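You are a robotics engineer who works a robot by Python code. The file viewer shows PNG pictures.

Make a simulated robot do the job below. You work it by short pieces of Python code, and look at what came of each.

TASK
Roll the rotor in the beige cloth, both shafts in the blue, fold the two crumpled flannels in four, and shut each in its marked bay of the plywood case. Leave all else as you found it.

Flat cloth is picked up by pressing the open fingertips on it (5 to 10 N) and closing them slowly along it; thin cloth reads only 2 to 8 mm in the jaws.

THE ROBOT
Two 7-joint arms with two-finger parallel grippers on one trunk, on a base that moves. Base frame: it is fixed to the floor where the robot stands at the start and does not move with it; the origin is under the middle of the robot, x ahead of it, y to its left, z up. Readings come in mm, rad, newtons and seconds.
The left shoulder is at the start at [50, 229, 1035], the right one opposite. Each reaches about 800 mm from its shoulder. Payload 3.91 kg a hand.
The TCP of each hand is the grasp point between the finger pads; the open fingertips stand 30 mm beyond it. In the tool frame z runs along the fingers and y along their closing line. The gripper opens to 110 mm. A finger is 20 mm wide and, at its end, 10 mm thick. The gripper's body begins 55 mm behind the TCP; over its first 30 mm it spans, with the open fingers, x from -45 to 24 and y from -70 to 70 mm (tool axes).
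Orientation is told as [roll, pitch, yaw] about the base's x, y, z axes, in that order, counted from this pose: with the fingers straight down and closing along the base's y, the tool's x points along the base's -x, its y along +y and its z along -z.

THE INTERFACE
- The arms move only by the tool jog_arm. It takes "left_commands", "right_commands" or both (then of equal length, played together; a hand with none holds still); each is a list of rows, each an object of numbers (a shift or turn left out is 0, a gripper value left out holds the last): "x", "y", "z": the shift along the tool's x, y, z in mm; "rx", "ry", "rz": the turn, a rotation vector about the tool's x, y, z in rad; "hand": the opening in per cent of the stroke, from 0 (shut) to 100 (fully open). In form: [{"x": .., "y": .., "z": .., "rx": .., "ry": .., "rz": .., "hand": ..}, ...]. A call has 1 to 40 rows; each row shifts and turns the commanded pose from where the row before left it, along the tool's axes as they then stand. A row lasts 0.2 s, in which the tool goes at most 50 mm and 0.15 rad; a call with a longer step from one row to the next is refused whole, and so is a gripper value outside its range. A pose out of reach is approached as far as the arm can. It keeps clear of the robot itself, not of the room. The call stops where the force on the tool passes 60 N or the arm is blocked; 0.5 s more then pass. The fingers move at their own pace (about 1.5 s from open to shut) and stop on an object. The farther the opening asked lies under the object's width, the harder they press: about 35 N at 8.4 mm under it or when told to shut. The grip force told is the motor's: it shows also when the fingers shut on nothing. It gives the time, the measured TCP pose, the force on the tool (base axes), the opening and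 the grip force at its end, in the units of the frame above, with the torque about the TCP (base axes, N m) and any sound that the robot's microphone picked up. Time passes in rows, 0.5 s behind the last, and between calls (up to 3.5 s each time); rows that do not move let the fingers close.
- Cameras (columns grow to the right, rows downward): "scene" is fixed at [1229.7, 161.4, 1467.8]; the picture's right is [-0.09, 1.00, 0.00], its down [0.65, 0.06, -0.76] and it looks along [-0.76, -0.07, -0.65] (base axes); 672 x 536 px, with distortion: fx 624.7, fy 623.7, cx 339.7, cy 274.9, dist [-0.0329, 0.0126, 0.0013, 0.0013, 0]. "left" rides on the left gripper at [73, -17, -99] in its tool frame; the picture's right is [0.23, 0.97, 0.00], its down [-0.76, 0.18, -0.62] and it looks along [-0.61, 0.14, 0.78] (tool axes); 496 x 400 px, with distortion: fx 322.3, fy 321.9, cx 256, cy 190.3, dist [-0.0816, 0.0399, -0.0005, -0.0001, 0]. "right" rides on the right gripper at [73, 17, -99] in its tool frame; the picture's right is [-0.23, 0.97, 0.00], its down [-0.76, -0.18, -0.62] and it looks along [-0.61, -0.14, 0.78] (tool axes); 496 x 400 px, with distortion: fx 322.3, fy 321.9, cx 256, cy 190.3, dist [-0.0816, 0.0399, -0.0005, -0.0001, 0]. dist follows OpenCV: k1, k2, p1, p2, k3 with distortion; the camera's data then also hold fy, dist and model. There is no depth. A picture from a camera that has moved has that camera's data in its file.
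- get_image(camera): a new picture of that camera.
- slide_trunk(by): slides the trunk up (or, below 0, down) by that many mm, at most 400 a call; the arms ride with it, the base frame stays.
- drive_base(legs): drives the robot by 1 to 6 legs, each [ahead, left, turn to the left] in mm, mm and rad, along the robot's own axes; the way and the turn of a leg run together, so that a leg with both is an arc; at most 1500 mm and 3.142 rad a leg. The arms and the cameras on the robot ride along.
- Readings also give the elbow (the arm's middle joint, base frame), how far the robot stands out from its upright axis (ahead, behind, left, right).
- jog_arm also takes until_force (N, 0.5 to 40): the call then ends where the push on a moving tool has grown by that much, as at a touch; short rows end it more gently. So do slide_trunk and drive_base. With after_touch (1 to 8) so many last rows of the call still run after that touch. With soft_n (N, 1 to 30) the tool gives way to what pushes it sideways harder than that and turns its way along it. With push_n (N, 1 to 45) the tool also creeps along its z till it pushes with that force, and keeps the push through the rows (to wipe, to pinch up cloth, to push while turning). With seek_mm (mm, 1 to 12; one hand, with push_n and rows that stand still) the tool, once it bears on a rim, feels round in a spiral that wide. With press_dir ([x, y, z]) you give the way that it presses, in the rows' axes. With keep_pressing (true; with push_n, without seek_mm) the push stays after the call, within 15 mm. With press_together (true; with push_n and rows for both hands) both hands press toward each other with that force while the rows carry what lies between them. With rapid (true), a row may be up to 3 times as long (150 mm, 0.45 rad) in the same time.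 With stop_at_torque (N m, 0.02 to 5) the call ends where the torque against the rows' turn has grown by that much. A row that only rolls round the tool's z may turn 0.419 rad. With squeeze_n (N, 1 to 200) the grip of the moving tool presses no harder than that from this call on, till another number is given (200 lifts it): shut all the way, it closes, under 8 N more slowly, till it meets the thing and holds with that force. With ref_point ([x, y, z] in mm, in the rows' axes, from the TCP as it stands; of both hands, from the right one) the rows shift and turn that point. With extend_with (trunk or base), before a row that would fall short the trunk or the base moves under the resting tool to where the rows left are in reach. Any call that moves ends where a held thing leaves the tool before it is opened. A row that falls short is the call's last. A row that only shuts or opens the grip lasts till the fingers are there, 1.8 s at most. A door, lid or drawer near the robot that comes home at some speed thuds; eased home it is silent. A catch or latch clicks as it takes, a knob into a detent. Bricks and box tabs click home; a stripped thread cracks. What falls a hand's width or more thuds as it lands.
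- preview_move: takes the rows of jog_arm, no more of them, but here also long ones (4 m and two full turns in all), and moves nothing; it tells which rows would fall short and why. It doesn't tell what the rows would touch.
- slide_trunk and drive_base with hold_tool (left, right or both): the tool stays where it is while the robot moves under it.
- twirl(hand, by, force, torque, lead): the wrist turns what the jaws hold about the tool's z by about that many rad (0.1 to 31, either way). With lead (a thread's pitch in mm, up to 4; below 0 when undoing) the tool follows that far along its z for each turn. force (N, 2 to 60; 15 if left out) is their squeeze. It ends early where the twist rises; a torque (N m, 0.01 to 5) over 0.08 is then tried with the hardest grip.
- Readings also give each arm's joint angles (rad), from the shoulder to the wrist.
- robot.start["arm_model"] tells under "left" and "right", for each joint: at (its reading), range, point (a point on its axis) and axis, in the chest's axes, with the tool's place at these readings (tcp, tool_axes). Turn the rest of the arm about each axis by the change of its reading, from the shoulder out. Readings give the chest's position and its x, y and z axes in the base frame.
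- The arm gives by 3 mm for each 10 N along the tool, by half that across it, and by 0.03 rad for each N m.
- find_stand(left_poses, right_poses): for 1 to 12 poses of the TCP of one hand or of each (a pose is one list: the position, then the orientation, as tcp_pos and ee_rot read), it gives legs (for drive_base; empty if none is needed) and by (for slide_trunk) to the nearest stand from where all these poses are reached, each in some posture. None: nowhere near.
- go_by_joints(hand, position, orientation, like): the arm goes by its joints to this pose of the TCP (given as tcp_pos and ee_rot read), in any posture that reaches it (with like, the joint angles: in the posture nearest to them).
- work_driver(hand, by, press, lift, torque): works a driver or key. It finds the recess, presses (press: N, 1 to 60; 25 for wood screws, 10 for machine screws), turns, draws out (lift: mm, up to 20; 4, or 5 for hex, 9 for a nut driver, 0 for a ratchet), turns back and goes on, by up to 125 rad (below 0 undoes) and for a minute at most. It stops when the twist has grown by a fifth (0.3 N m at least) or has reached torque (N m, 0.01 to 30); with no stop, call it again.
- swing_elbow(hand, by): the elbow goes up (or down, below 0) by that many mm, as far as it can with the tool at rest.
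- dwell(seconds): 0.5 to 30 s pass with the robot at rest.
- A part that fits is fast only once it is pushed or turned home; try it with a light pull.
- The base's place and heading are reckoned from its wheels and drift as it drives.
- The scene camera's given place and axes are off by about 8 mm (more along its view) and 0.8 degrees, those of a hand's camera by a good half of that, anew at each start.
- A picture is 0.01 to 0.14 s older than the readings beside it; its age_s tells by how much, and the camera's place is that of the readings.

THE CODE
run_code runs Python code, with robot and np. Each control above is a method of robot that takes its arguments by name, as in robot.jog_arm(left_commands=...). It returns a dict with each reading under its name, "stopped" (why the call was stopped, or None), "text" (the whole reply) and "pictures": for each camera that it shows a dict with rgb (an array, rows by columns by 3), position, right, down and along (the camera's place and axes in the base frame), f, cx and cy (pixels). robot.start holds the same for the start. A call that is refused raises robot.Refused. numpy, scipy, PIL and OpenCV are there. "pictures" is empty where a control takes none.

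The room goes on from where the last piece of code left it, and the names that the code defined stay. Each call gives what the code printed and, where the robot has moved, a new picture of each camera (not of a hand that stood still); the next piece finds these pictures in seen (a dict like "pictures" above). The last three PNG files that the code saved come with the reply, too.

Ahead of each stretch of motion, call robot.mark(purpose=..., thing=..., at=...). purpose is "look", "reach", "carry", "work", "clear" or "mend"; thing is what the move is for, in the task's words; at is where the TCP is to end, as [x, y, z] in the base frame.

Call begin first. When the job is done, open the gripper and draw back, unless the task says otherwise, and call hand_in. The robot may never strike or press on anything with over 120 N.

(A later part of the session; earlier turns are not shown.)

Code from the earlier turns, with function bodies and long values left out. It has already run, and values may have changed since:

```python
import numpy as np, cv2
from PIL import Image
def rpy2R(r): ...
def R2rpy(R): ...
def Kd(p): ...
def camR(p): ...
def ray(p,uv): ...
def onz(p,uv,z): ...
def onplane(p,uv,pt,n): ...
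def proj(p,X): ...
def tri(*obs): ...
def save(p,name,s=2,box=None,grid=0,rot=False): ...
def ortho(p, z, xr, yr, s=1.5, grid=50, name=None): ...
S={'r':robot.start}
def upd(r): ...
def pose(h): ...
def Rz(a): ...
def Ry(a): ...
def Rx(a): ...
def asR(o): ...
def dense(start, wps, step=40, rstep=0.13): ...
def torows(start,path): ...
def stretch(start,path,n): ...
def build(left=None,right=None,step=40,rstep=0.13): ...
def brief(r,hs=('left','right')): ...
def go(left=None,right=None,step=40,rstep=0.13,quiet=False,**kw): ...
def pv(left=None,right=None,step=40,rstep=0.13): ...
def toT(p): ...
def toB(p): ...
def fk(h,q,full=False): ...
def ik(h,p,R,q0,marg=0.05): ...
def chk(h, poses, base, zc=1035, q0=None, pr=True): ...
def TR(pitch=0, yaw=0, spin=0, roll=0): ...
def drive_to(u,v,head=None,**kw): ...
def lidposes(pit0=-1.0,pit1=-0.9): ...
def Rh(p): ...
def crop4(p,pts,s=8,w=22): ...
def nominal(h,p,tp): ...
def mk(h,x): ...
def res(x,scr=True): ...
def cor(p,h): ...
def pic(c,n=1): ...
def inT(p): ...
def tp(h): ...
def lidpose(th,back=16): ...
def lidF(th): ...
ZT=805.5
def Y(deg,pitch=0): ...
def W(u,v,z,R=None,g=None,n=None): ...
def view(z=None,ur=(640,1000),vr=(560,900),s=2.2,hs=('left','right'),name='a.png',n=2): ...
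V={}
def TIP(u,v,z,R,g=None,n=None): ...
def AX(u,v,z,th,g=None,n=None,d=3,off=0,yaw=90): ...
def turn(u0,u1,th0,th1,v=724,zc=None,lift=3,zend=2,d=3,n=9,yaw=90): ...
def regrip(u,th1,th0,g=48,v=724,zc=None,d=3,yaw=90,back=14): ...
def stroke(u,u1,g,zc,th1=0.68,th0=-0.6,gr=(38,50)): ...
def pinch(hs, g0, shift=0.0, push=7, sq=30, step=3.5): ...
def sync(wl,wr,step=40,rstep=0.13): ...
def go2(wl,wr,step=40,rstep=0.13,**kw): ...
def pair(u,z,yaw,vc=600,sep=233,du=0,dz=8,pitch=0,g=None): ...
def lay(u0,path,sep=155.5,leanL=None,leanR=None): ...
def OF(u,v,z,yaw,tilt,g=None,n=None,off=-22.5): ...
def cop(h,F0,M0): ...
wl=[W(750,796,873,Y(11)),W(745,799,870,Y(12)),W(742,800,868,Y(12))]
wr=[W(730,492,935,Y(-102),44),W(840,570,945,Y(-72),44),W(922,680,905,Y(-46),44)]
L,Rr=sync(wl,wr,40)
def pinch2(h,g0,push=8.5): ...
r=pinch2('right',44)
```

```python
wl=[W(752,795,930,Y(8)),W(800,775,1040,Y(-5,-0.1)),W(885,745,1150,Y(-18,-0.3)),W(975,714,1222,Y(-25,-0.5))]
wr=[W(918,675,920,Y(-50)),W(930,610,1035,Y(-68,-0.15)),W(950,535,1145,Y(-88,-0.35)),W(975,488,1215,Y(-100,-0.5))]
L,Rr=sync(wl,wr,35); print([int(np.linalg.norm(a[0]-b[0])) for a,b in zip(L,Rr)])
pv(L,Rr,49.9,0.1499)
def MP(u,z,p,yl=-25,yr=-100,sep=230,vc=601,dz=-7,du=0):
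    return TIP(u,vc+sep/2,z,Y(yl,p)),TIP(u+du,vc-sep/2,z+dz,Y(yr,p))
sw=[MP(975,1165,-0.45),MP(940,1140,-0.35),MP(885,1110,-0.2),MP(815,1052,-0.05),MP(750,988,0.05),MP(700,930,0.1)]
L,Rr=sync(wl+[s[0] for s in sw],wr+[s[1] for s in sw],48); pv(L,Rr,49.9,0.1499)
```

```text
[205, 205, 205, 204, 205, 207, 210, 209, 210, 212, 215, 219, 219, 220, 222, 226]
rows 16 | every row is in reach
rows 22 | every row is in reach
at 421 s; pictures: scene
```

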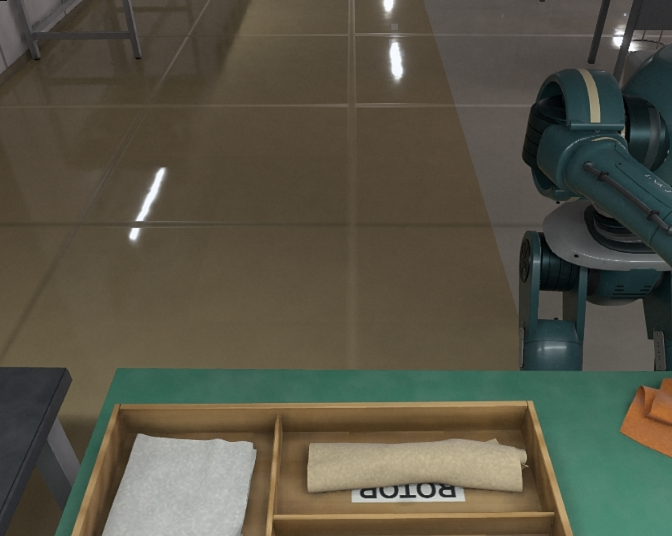

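```python
robot.mark(purpose='work',thing='orange flannel',at=list(map(float,wl[-1][0])))
r=go2(wl,wr,35)
def both(name='a.png'):
    a=pic('left',3);b=pic('right',3); V['left']=inT(a);V['right']=inT(b)
    Image.fromarray(np.hstack([np.asarray(a['rgb']).astype(np.uint8),np.asarray(b['rgb']).astype(np.uint8)])).resize((1984,800),Image.BICUBIC).save(name)
both()
```

```text
sep [205, 205, 205, 204, 205, 207, 210, 209, 210, 212, 215, 219, 219, 220, 222, 226]
t 424.3 stopped: None base [352.0, 611.8, 0.087] chest [349.9, 611.3, 1061.2]
  left [917.2, 788.4, 1222.1] [0.225, -0.447, -0.409] F [-0.4, -0.1, 0.0] M [-0.04, -0.04, 0.01] gap 2.0 35.1 elb [611.1, 936.0, 1247.0] q [2.236, 0.298, -1.623, 0.976, -1.435, 1.656, -2.904]
  right [935.3, 563.0, 1211.8] [0.489, 0.08, -1.648] F [0.6, 0.2, -0.5] M [-0.01, 0.07, 0.04] gap 2.4 34.7 elb [664.1, 354.9, 1249.0] q [2.239, 0.237, -1.66, 0.972, -1.408, 1.63, -0.658]
  >> left joints allow a turn about the tool's z of: [0.0, -5.934]
  >> right joints allow a turn about the tool's z of: [3.665, -2.269]
at 424 s; pictures: scene, right, left, a.png
```

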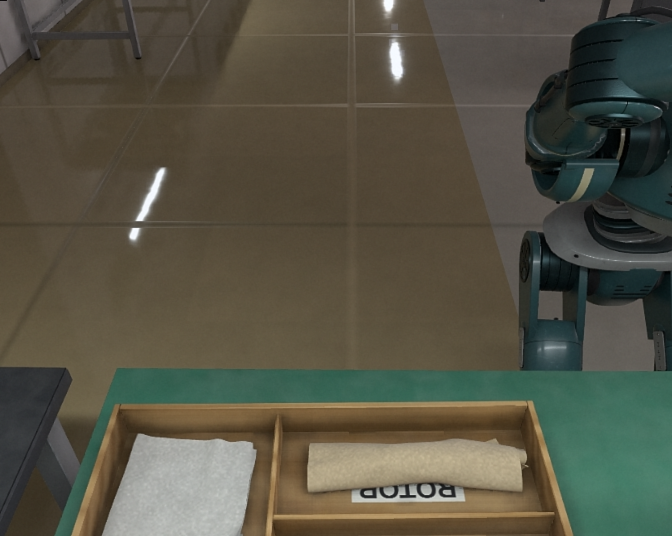

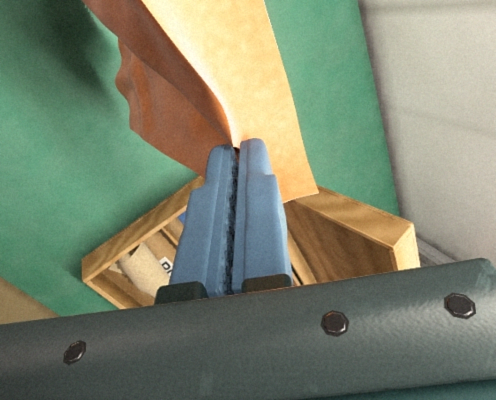

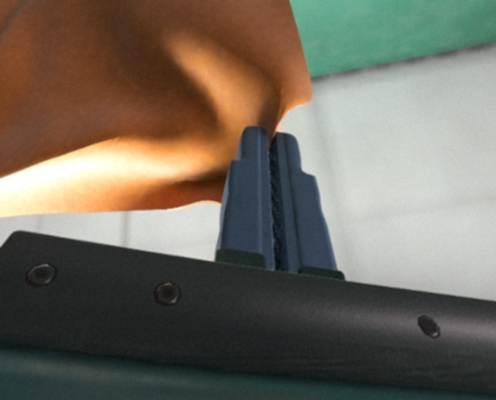

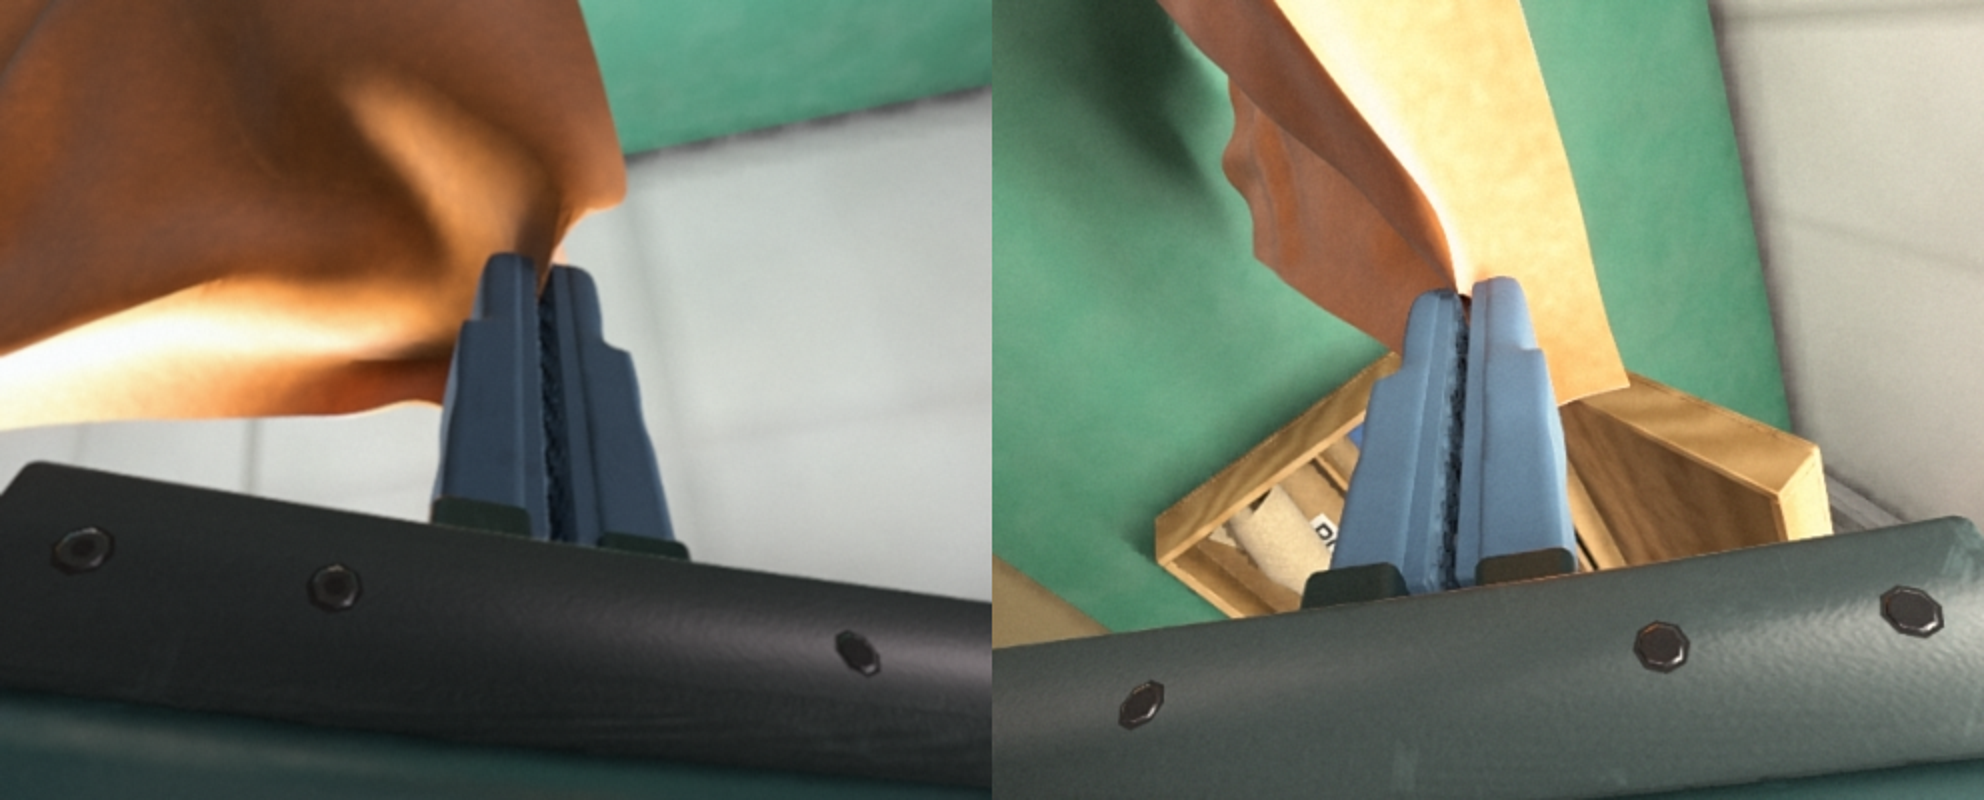

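```python
b=V['right']
for px in ((130,128),(116,80),(118,35),(84,0)):
    print(px,[onz(b,px,z).round(0) for z in (806,830,860)])
P,R=pose('right'); d=R.T@toB([0,-3,0])
r=upd(robot.jog_arm(right_commands=[{'x':d[0],'y':d[1],'z':d[2]}]*7,until_force=1.5)); print(r['stopped'],tp('left'),tp('right'),r['left_ft_force'],r['right_ft_force'],r['left_finger_gap'],r['right_finger_gap'])
both()
```

```text
(130, 128) [array([943., 424., 806.]), array([944., 431., 830.]), array([946., 439., 860.])]
(116, 80) [array([967., 491., 806.]), array([966., 495., 830.]), array([966., 499., 860.])]
(118, 35) [array([1003.,  538.,  806.]), array([1001.,  539.,  830.]), array([998., 541., 860.])]
(84, 0) [array([990., 590., 806.]), array([989., 589., 830.]), array([987., 587., 860.])]
stopped in row 5 (right hand): the force on the tool changed by as much as was asked; the commanded pose now lies on the row's line, as far along as the tool got [ 975.453  714.665 1221.7  ] [ 976.207  479.19  1210.8  ] [0.0, -1.6, 0.0] [0.5, 1.0, -0.1] 2.0 2.4
at 428 s; pictures: scene, right, a.png
```

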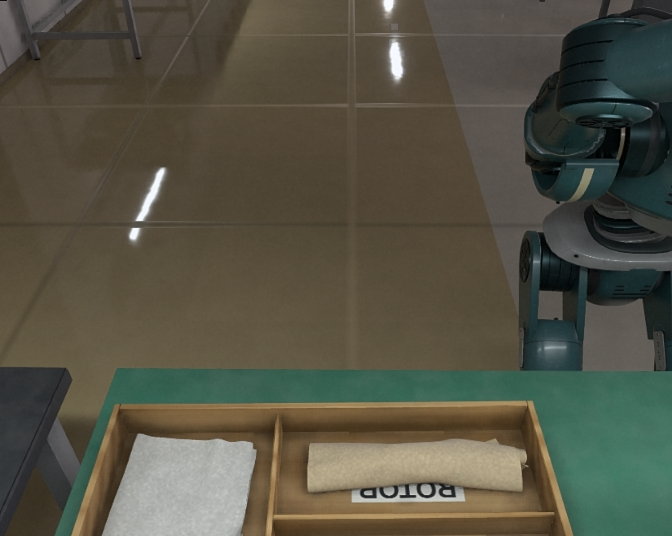

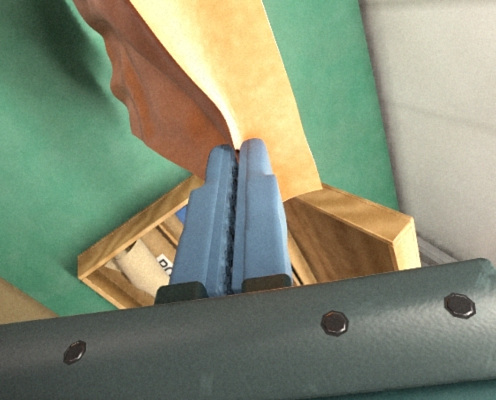

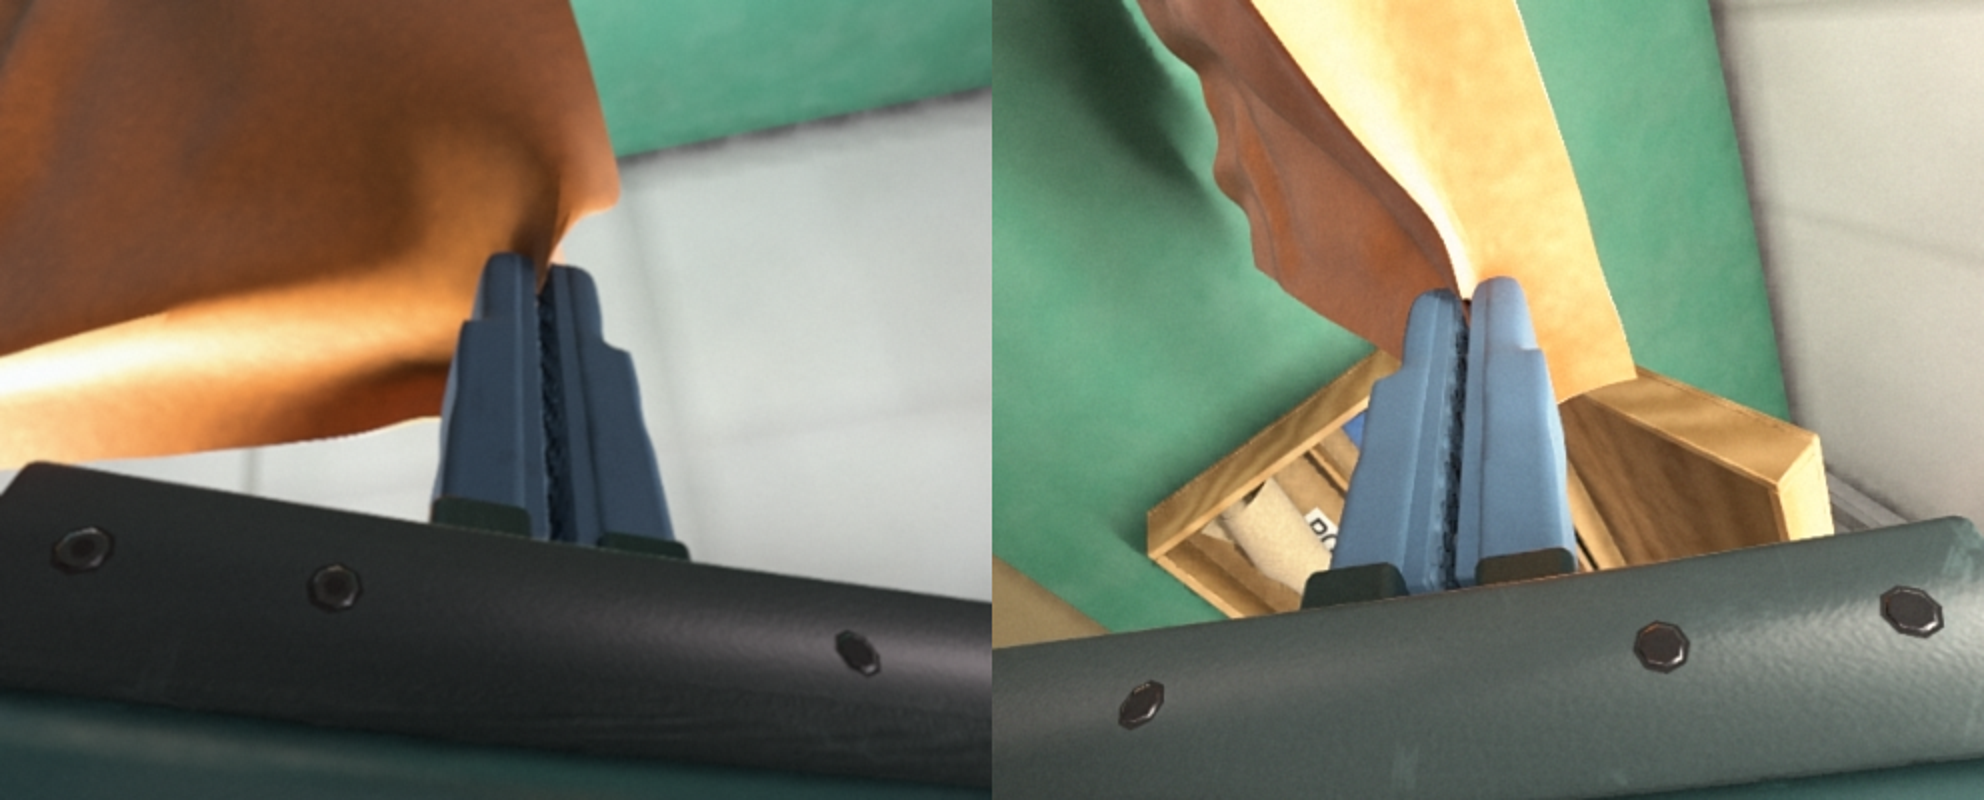

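```python
k=dict(sep=232,vc=600,dz=-11)
sw=[MP(1012,1172,-0.55,yl=-22,**k),MP(1000,1146,-0.5,yl=-22,**k),MP(958,1129,-0.4,**k),MP(905,1112,-0.25,**k),MP(850,1075,-0.12,**k),MP(790,1020,0,**k),MP(735,962,0.08,**k),MP(692,915,0.12,**k)]
wl=[s[0] for s in sw]; wr=[s[1] for s in sw]
L,Rr=sync(wl,wr,28); t=pv(L,Rr,49.9,0.1499); print(t)
```

```text
rows 19 | every row is in reach
{'stopped': None, 'text': 'every row is in reach', 'every row is in reach': '', 'pictures': {}}
at 428 s; pictures: scene
```

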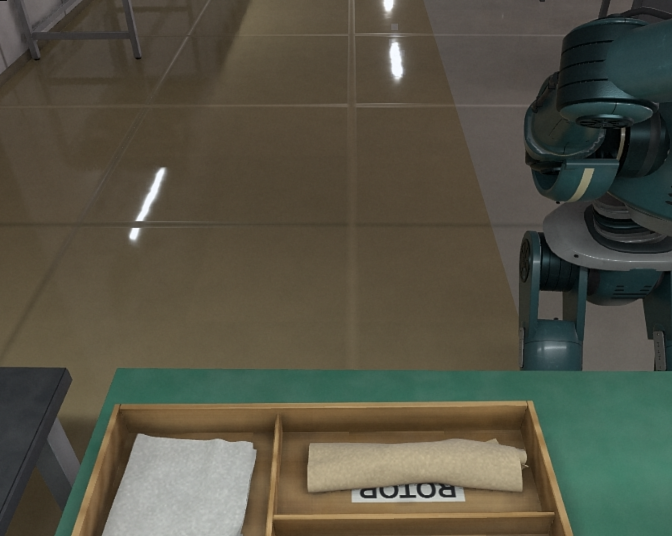

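```python
robot.mark(purpose='work',thing='orange flannel',at=list(map(float,wl[-1][0])))
r=go2(wl,wr,28)
view(ZT+2,(640,1040),(380,820),s=2.1,name='b.png',n=2); both()
```

```text
sep [233, 232, 232, 232, 232, 232, 232, 232, 232, 232, 232, 232, 232, 232, 232, 232, 232, 232, 232]
t 432.7 stopped: None base [352.0, 611.8, 0.087] chest [349.6, 611.3, 1061.8]
  left [637.3, 767.9, 944.0] [-0.047, 0.108, -0.356] F [0.1, -0.3, -0.2] M [0.05, -0.02, 0.02] gap 2.0 35.3 elb [585.0, 1060.0, 1149.0] q [1.955, 0.756, -1.709, 2.253, -1.155, 1.513, -2.121]
  right [655.2, 537.1, 933.9] [-0.117, -0.023, -1.669] F [0.2, 0.1, 0.2] M [0.03, -0.02, 0.0] gap 2.4 35.0 elb [675.0, 239.9, 1158.1] q [1.96, 0.635, -1.744, 2.224, -1.164, 1.44, 0.138]
  >> left joints allow a turn about the tool's z of: [0.873, -5.585]
  >> right joints allow a turn about the tool's z of: [3.491, -3.142]
at 433 s; pictures: scene, right, left, b.png, a.png
```

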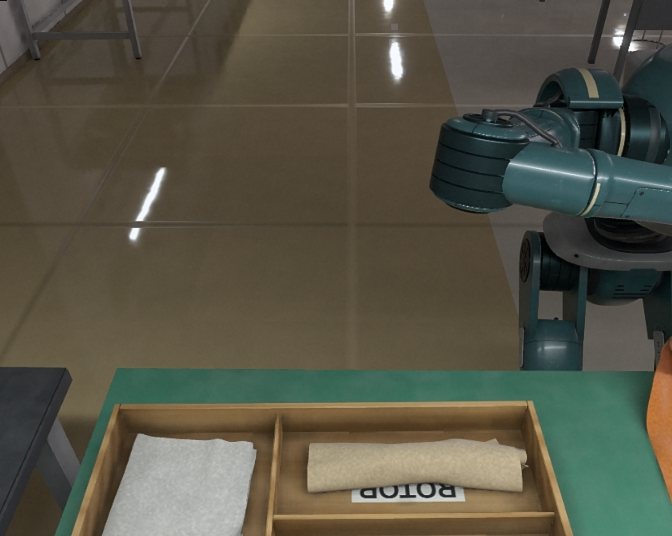

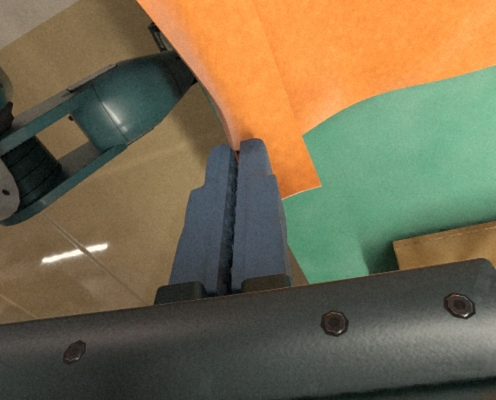

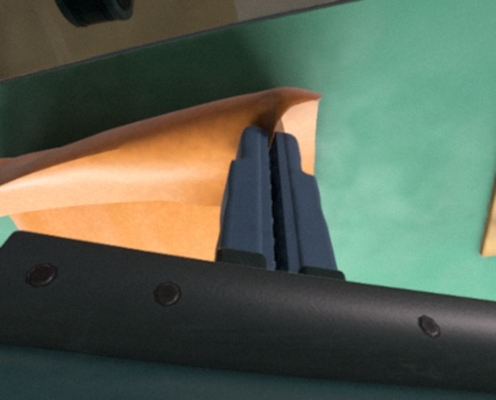

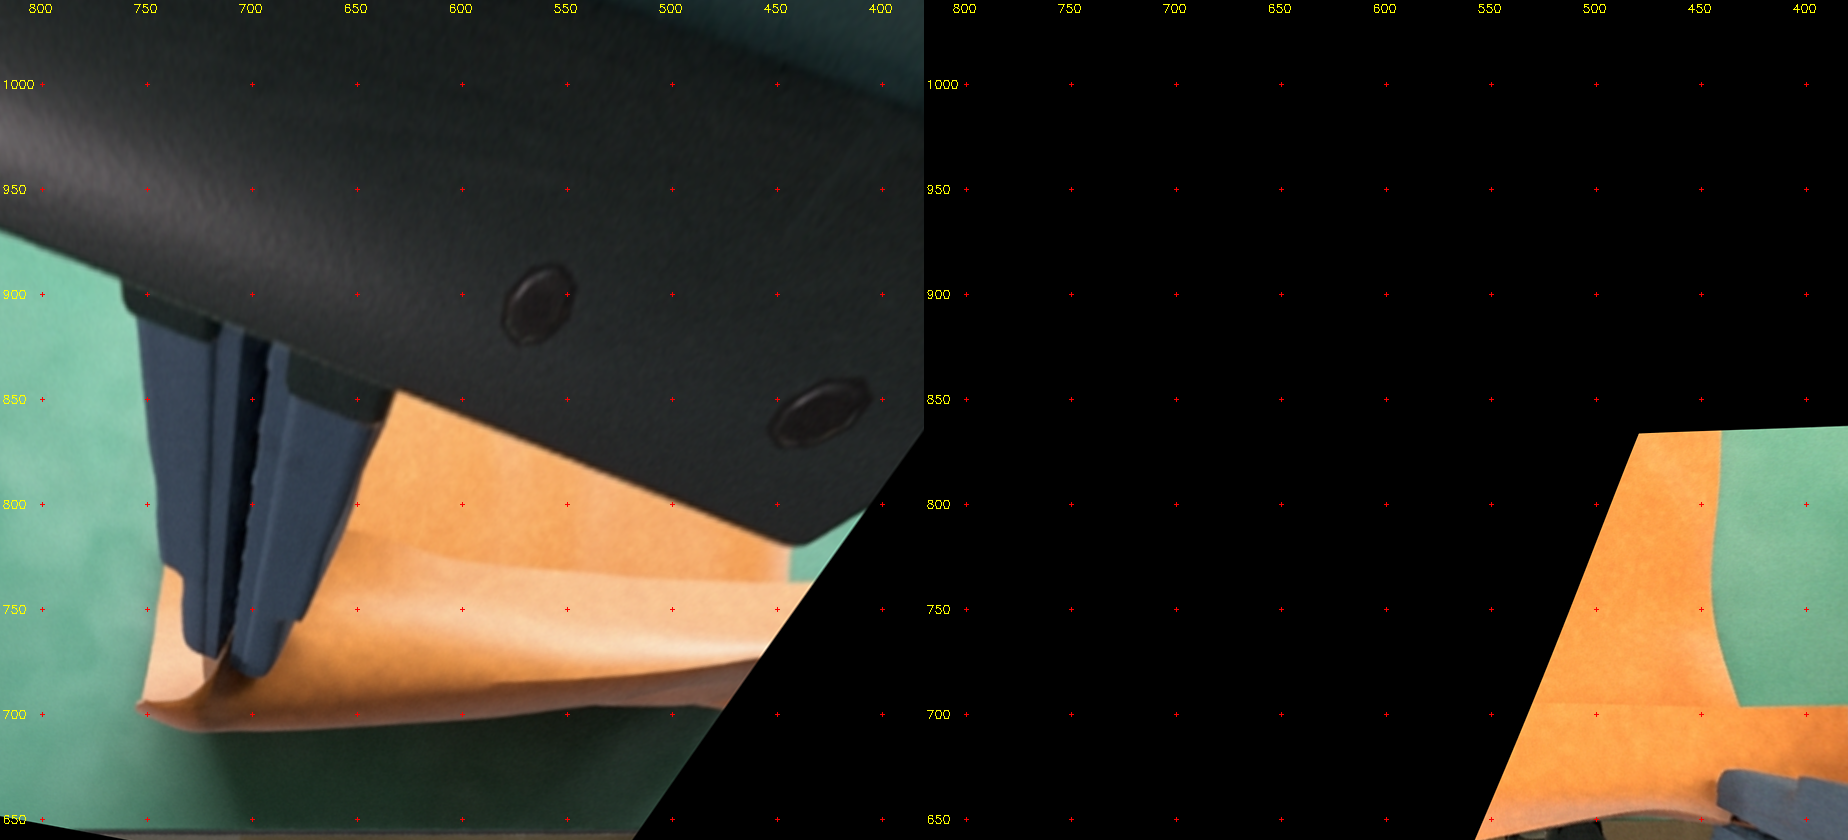

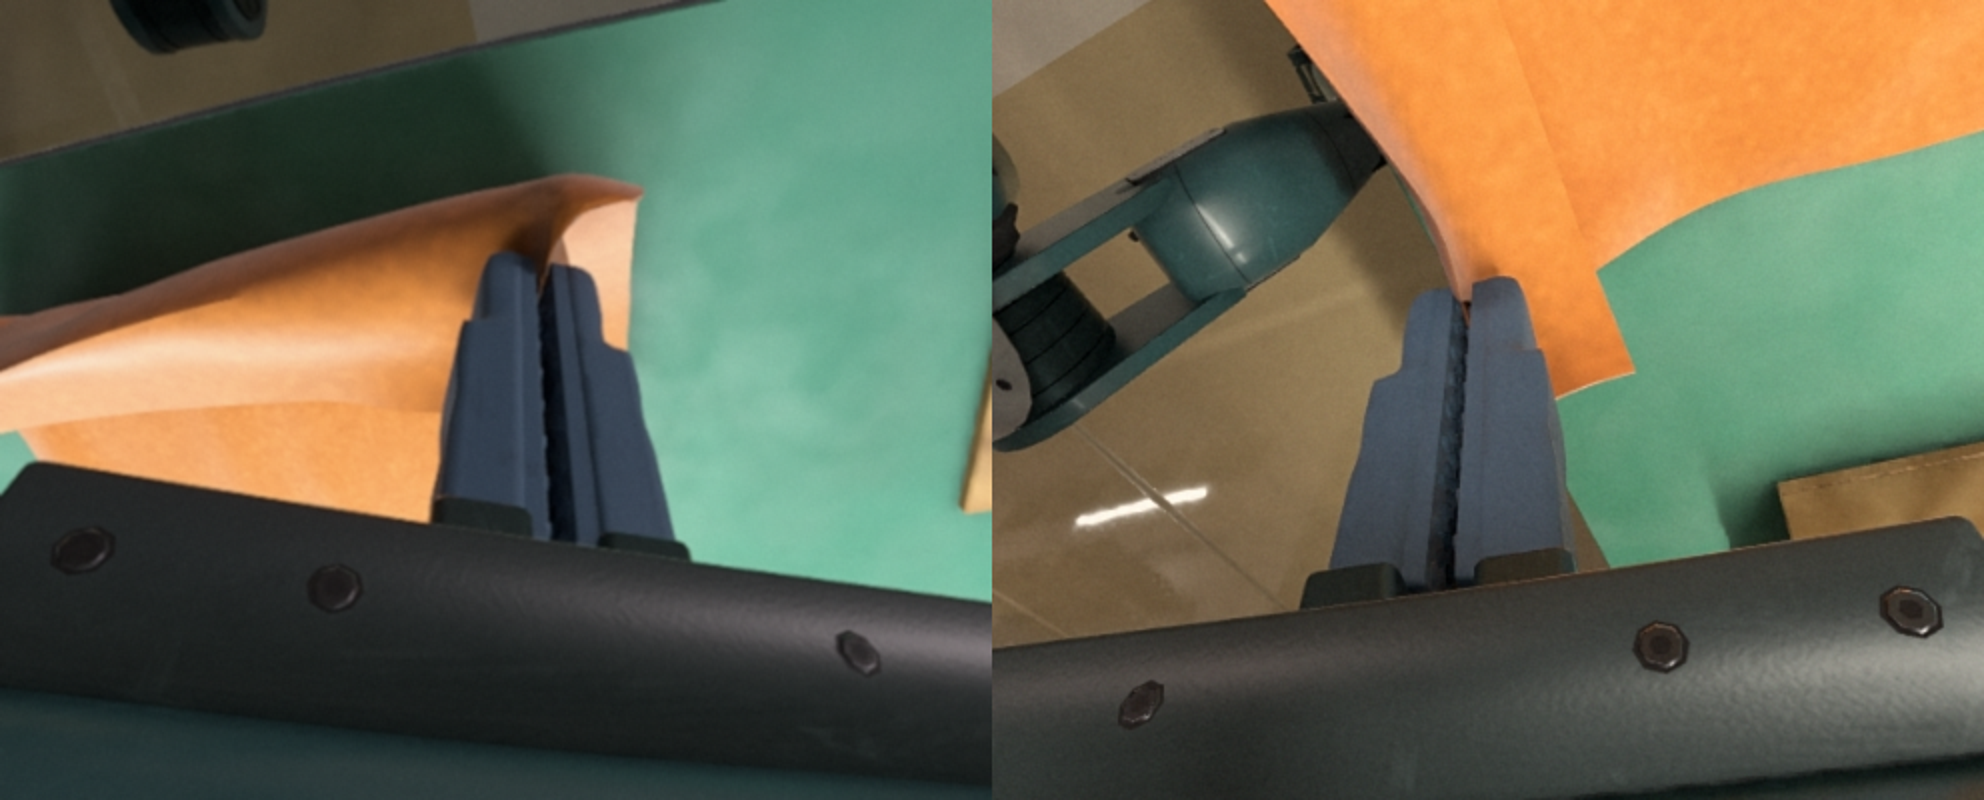

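```python
sw=[MP(745,928,0.05,sep=232,vc=596,dz=-8),MP(795,920,0,sep=232,vc=592,dz=-6),MP(835,900,0,sep=232,vc=589,dz=-4)]
wl=[s[0] for s in sw]; wr=[s[1] for s in sw]
robot.mark(purpose='work',thing='orange flannel',at=list(map(float,toB([905,705,845]))))
r=go2(wl,wr,28)
view(ZT+2,(680,1040),(380,820),s=2.2,name='b.png',n=2); both()
```

```text
sep [231, 232, 232, 232, 232, 232]
t 434.7 stopped: None base [352.0, 611.8, 0.087] chest [349.6, 611.4, 1060.8]
  left [777.6, 767.3, 930.4] [-0.002, 0.002, -0.358] F [0.2, -0.4, 0.0] M [0.04, 0.01, 0.03] gap 2.0 35.2 elb [621.0, 1023.0, 1140.2] q [1.885, 0.597, -1.775, 1.803, -1.321, 1.491, -2.417]
  right [796.2, 536.3, 925.6] [-0.005, 0.002, -1.67] F [0.5, 0.6, -0.2] M [-0.05, 0.06, 0.01] gap 2.4 35.3 elb [689.0, 257.0, 1142.2] q [1.89, 0.578, -1.796, 1.801, -1.314, 1.466, -0.208]
  >> left joints allow a turn about the tool's z of: [0.524, -5.76]
  >> right joints allow a turn about the tool's z of: [3.491, -2.793]
at 435 s; pictures: scene, right, left, b.png, a.png
```

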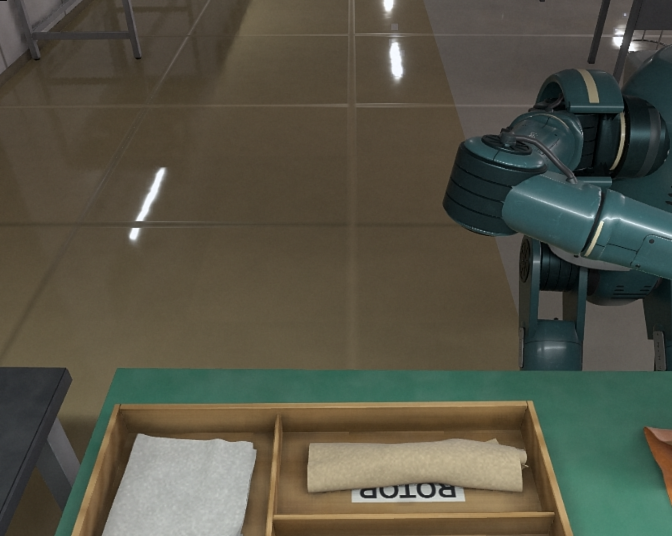

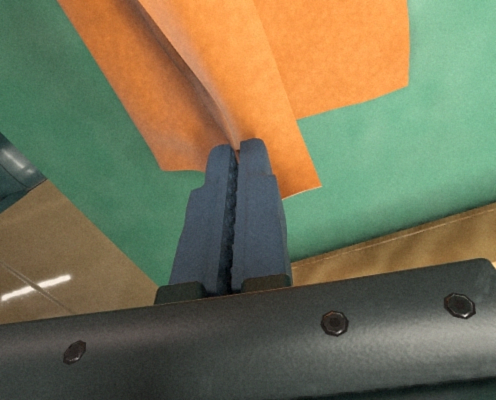

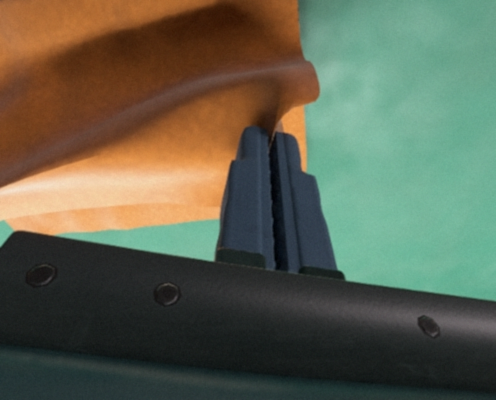

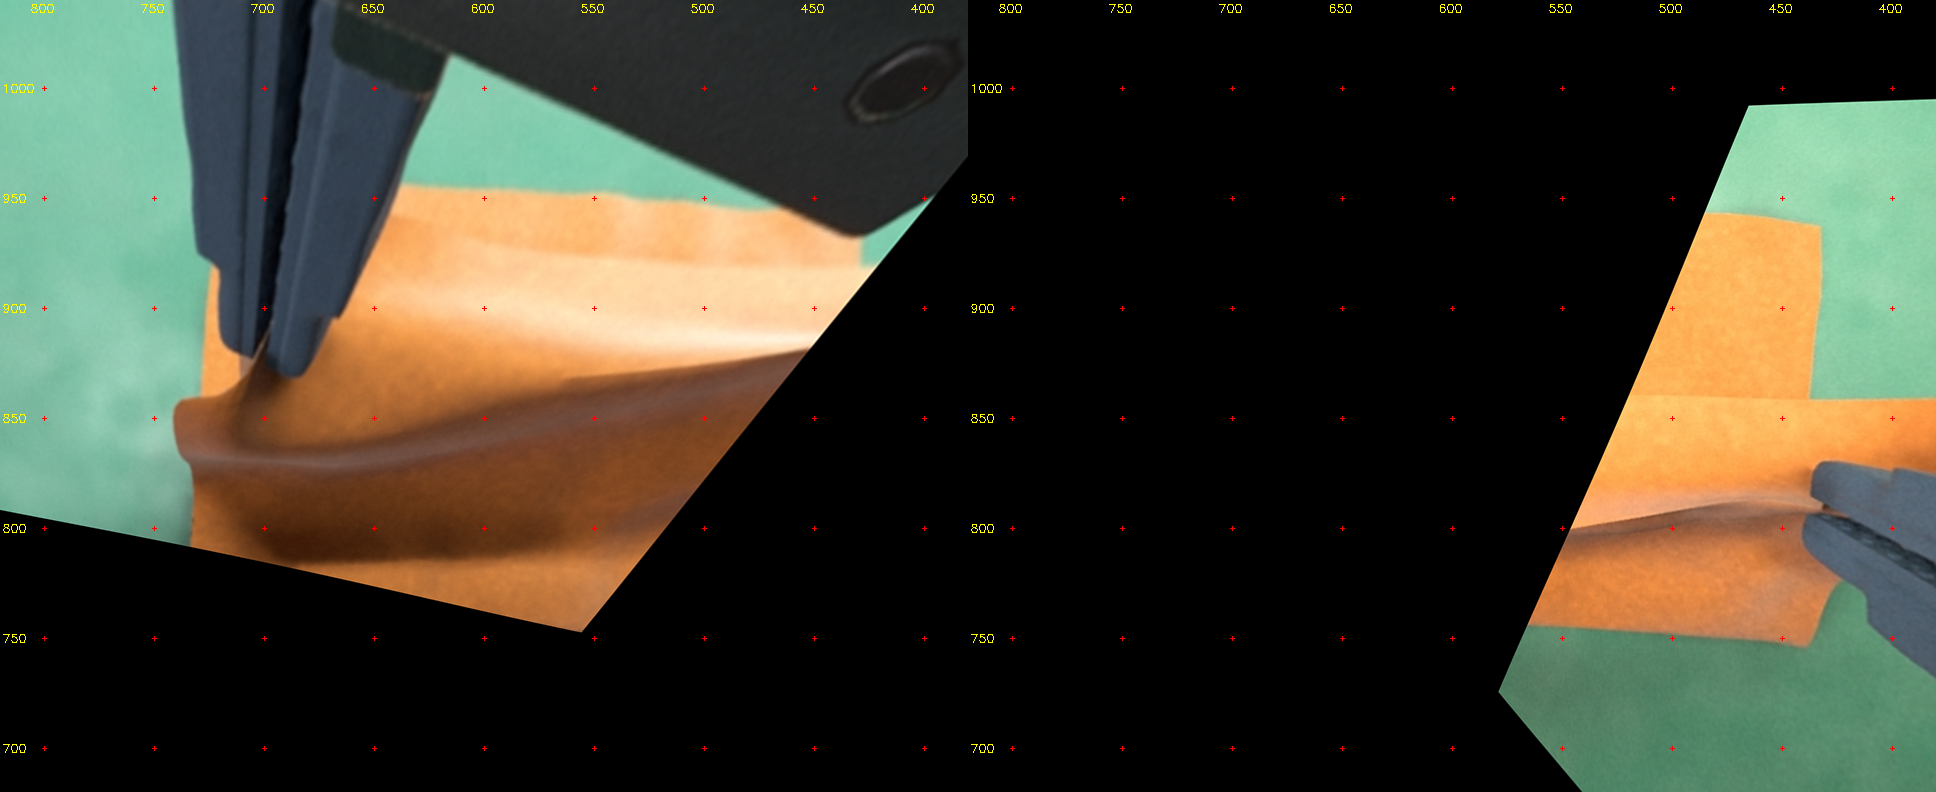

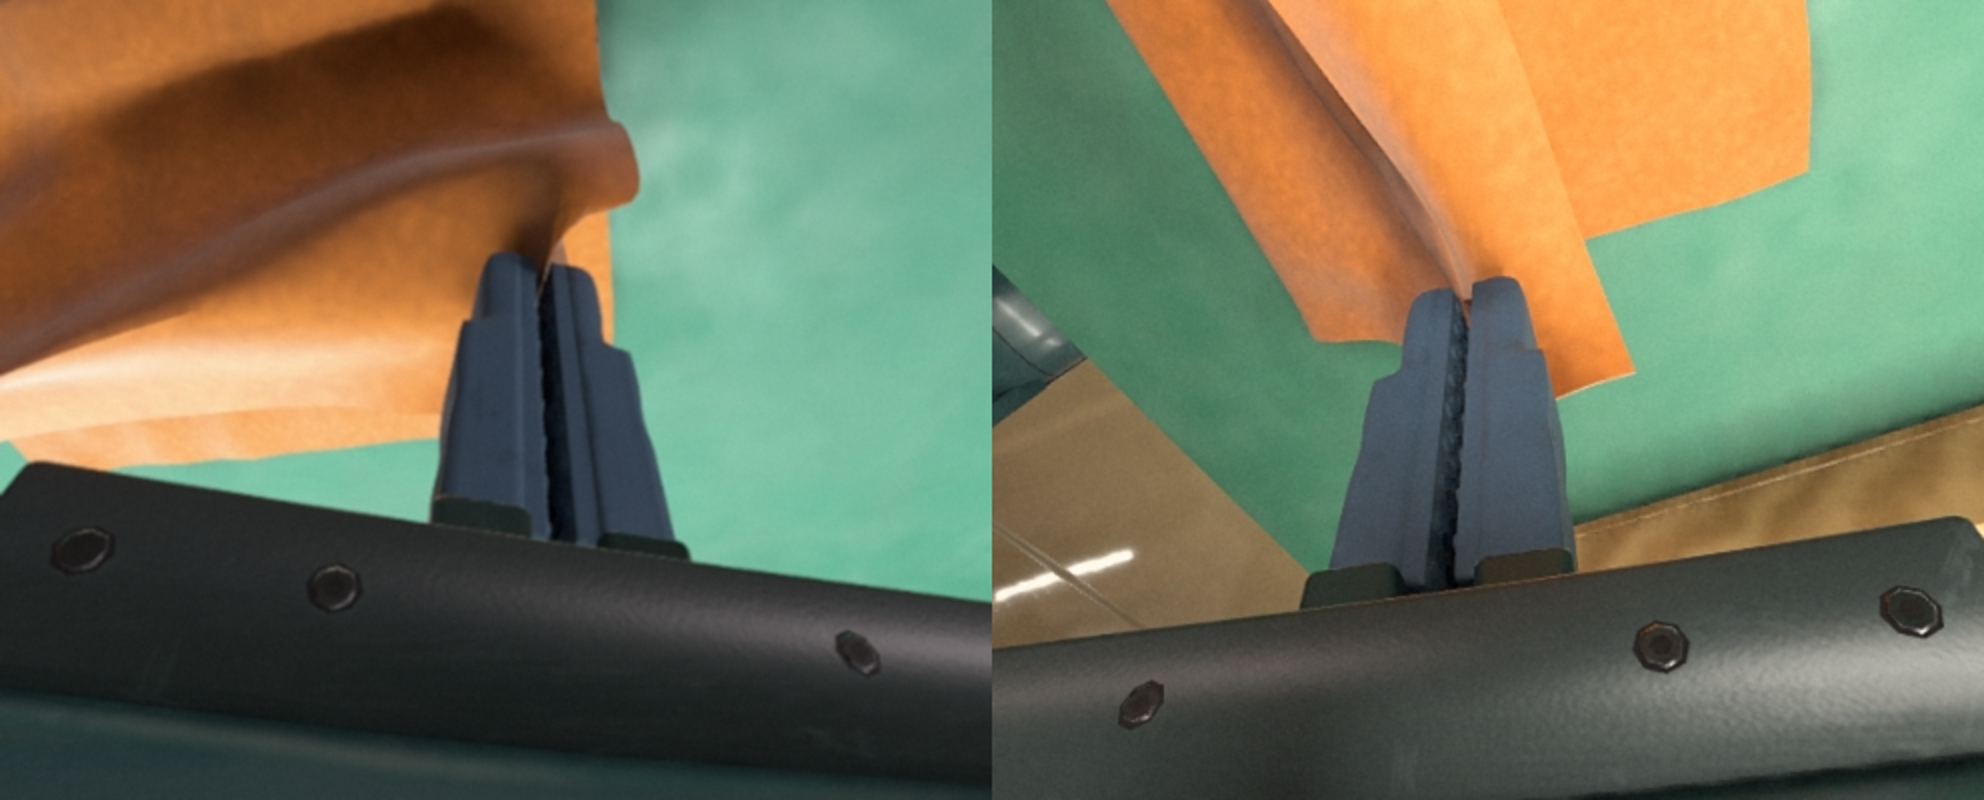

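```python
a,b=V['left'],V['right']
print('R tcp',tp('right'),'L tcp',tp('left'))
for z in (896,890,883):
    print(z,'Btip',onz(b,(321,186),z).round(0),'edge',onz(b,(297,120),z).round(0),onz(b,(253,0),z).round(0))
for z in (900,892,884):
    print(z,'Ledge',onz(a,(220,207),z).round(0),onz(a,(160,203),z).round(0),onz(a,(10,220),z).round(0),'crest end',onz(a,(319,92),z).round(0))
# same held-edge point seen by both cameras?
for px in ((10,220),(60,214),(110,207)):
    print(px,[ (z,onz(a,px,z).round(0)[:2]) for z in (895,885,875)])
```

```text
R tcp [835.568 472.629 925.6  ] L tcp [835.024 704.376 930.4  ]
896 Btip [864. 444. 896.] edge [865. 481. 896.] [866. 529. 896.]
890 Btip [864. 439. 890.] edge [864. 478. 890.] [865. 528. 890.]
883 Btip [863. 433. 883.] edge [864. 475. 883.] [865. 528. 883.]
900 Ledge [866. 673. 900.] [857. 643. 900.] [852. 552. 900.] crest end [814. 730. 900.]
892 Ledge [873. 671. 892.] [863. 638. 892.] [857. 542. 892.] crest end [817. 731. 892.]
884 Ledge [879. 668. 884.] [869. 634. 884.] [863. 532. 884.] crest end [820. 732. 884.]
(10, 220) [(895, array([855., 546.])), (885, array([862., 533.])), (875, array([870., 521.]))]
(60, 214) [(895, array([857., 579.])), (885, array([864., 569.])), (875, array([872., 559.]))]
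(110, 207) [(895, array([858., 611.])), (885, array([865., 603.])), (875, array([873., 595.]))]
at 435 s; pictures: none, as the robot has not moved
```

```python
wl=[TIP(880,698,876,Y(-28)),TIP(912,692,840,Y(-32)),TIP(918,691,822,Y(-33)),TIP(918,691,812,Y(-33))]
wr=[TIP(862,467,874,Y(-101)),TIP(887,462,838,Y(-102)),TIP(893,461,820,Y(-103)),TIP(893,461,810,Y(-103))]
L,Rr=sync(wl,wr,20); pv(L,Rr,49.9,0.1499)
r=go2(wl,wr,20)
view(ZT+4,(820,1000),(400,780),s=2.6,name='b.png',n=2); both()
```

```text
rows 8 | every row is in reach
sep [231, 231, 231, 231, 231, 231, 231, 231]
t 437.2 stopped: None base [352.0, 611.8, 0.087] chest [349.7, 611.4, 1061.2]
  left [862.2, 759.9, 842.4] [0.001, 0.0, -0.501] F [0.3, -0.3, 0.0] M [0.04, 0.01, 0.03] gap 2.0 34.9 elb [660.2, 976.1, 1086.0] q [1.676, 0.417, -1.822, 1.414, -1.445, 1.382, -2.754]
  right [854.9, 529.7, 840.4] [0.007, -0.003, -1.712] F [0.4, 0.6, 0.3] M [-0.05, 0.05, 0.02] gap 2.4 35.0 elb [706.9, 276.8, 1098.9] q [1.73, 0.506, -1.892, 1.574, -1.436, 1.332, -0.314]
  >> left joints allow a turn about the tool's z of: [0.175, -5.934]
  >> right joints allow a turn about the tool's z of: [3.316, -2.618]
at 437 s; pictures: scene, right, left, b.png, a.png
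```

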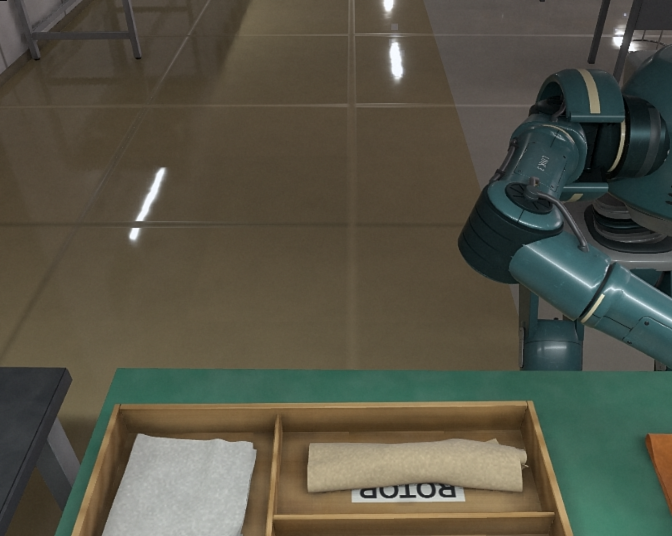

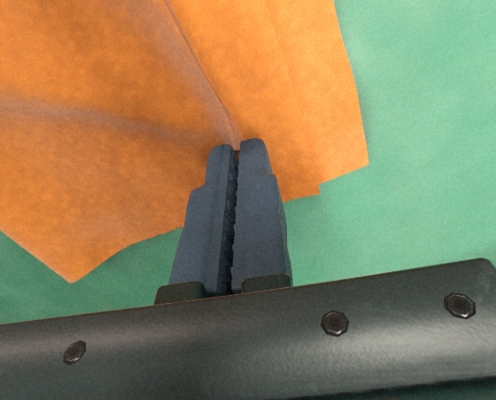

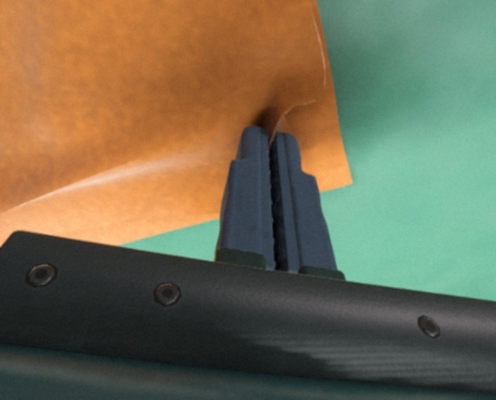

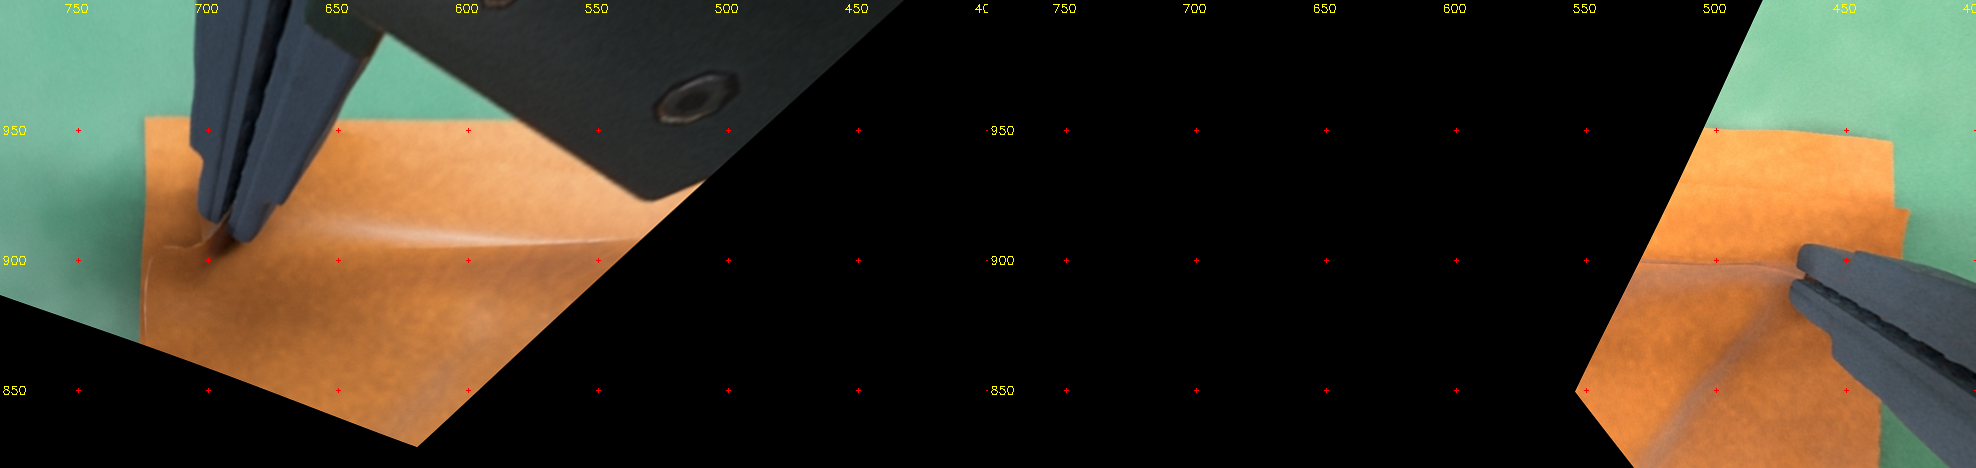

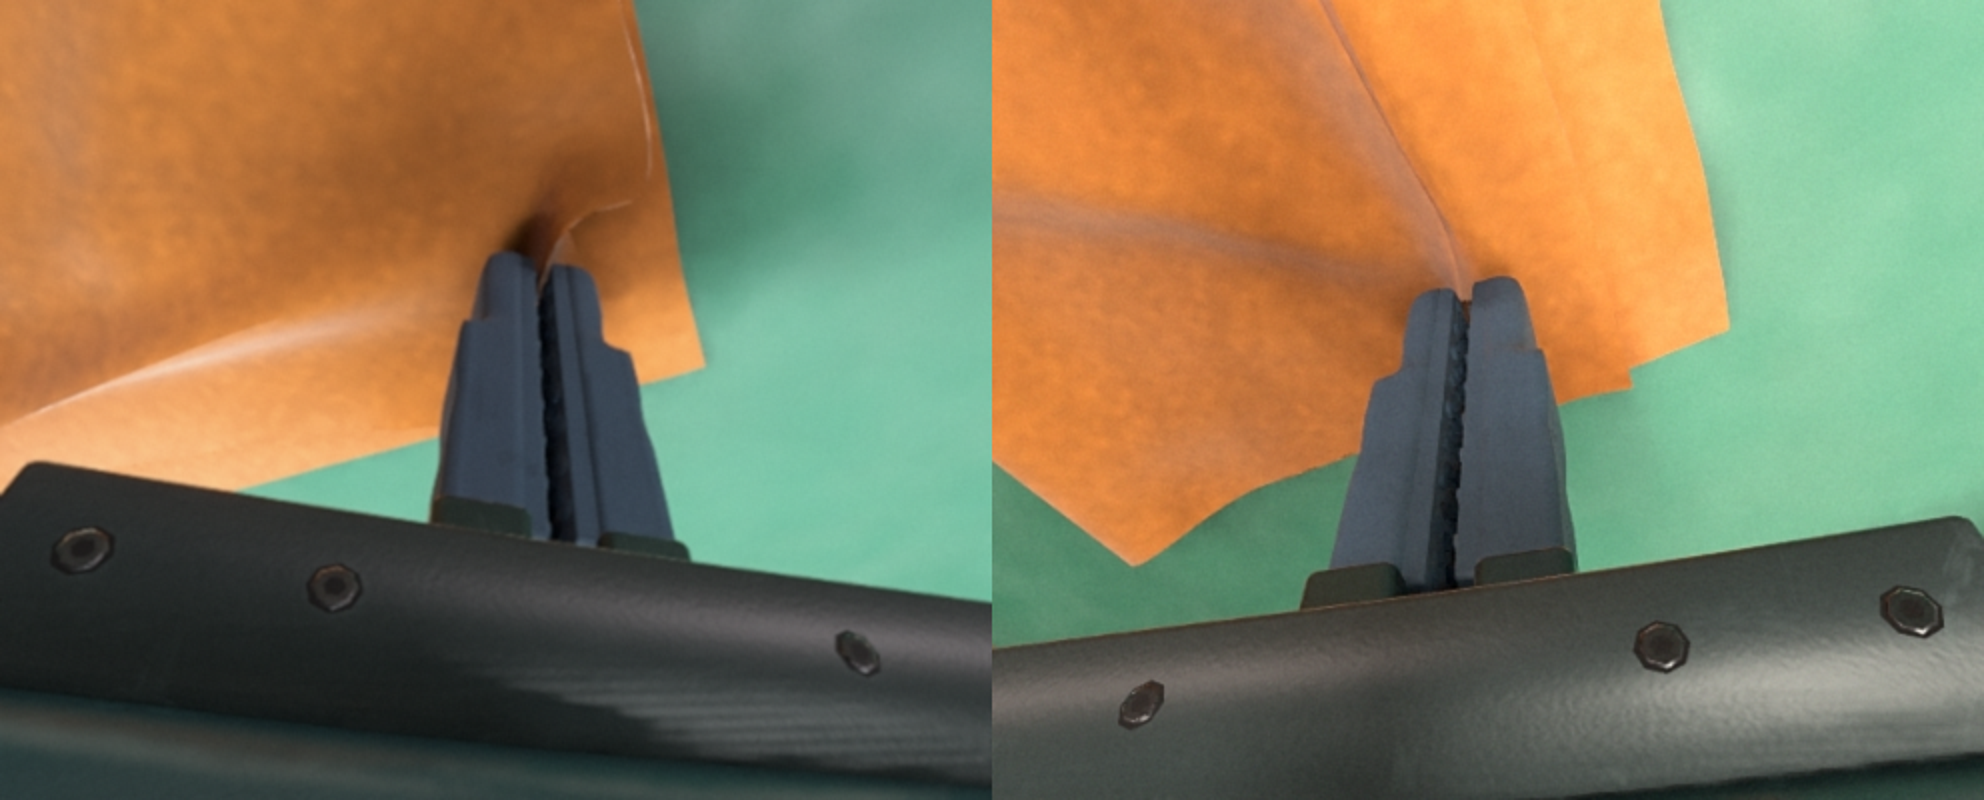

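```python
robot.mark(purpose='work',thing='orange flannel',at=list(map(float,pose('left')[0])))
r=upd(robot.jog_arm(left_commands=[{'z':3}]+[{}]*3,right_commands=[{'z':3}]+[{}]*3,push_n=3)); print(tp('left'),tp('right'),r['left_ft_force'],r['right_ft_force'])
rows=lambda s:[{'hand':12,'y':s*0.5},{'hand':16,'y':s*0.17},{'hand':20,'y':s*0.17},{'hand':24,'y':s*0.16},{}]
r=upd(robot.jog_arm(left_commands=rows(10),right_commands=rows(11),push_n=3)); print(tp('left'),tp('right'),r['left_ft_force'],r['right_ft_force'],r['left_finger_gap'],r['right_finger_gap'])
view(ZT+3,(820,1000),(400,780),s=2.6,name='b.png',n=2); both()
```

```text
[918.515 690.729 838.   ] [893.139 462.311 835.5  ] [0.1, 0.3, 2.8] [0.2, -0.3, 3.7]
[923.441 698.569 838.2  ] [904.188 459.943 835.2  ] [0.0, -1.7, 2.5] [-0.8, 0.9, 2.3] 26.5 26.5
at 440 s; pictures: scene, right, left, b.png, a.png
```

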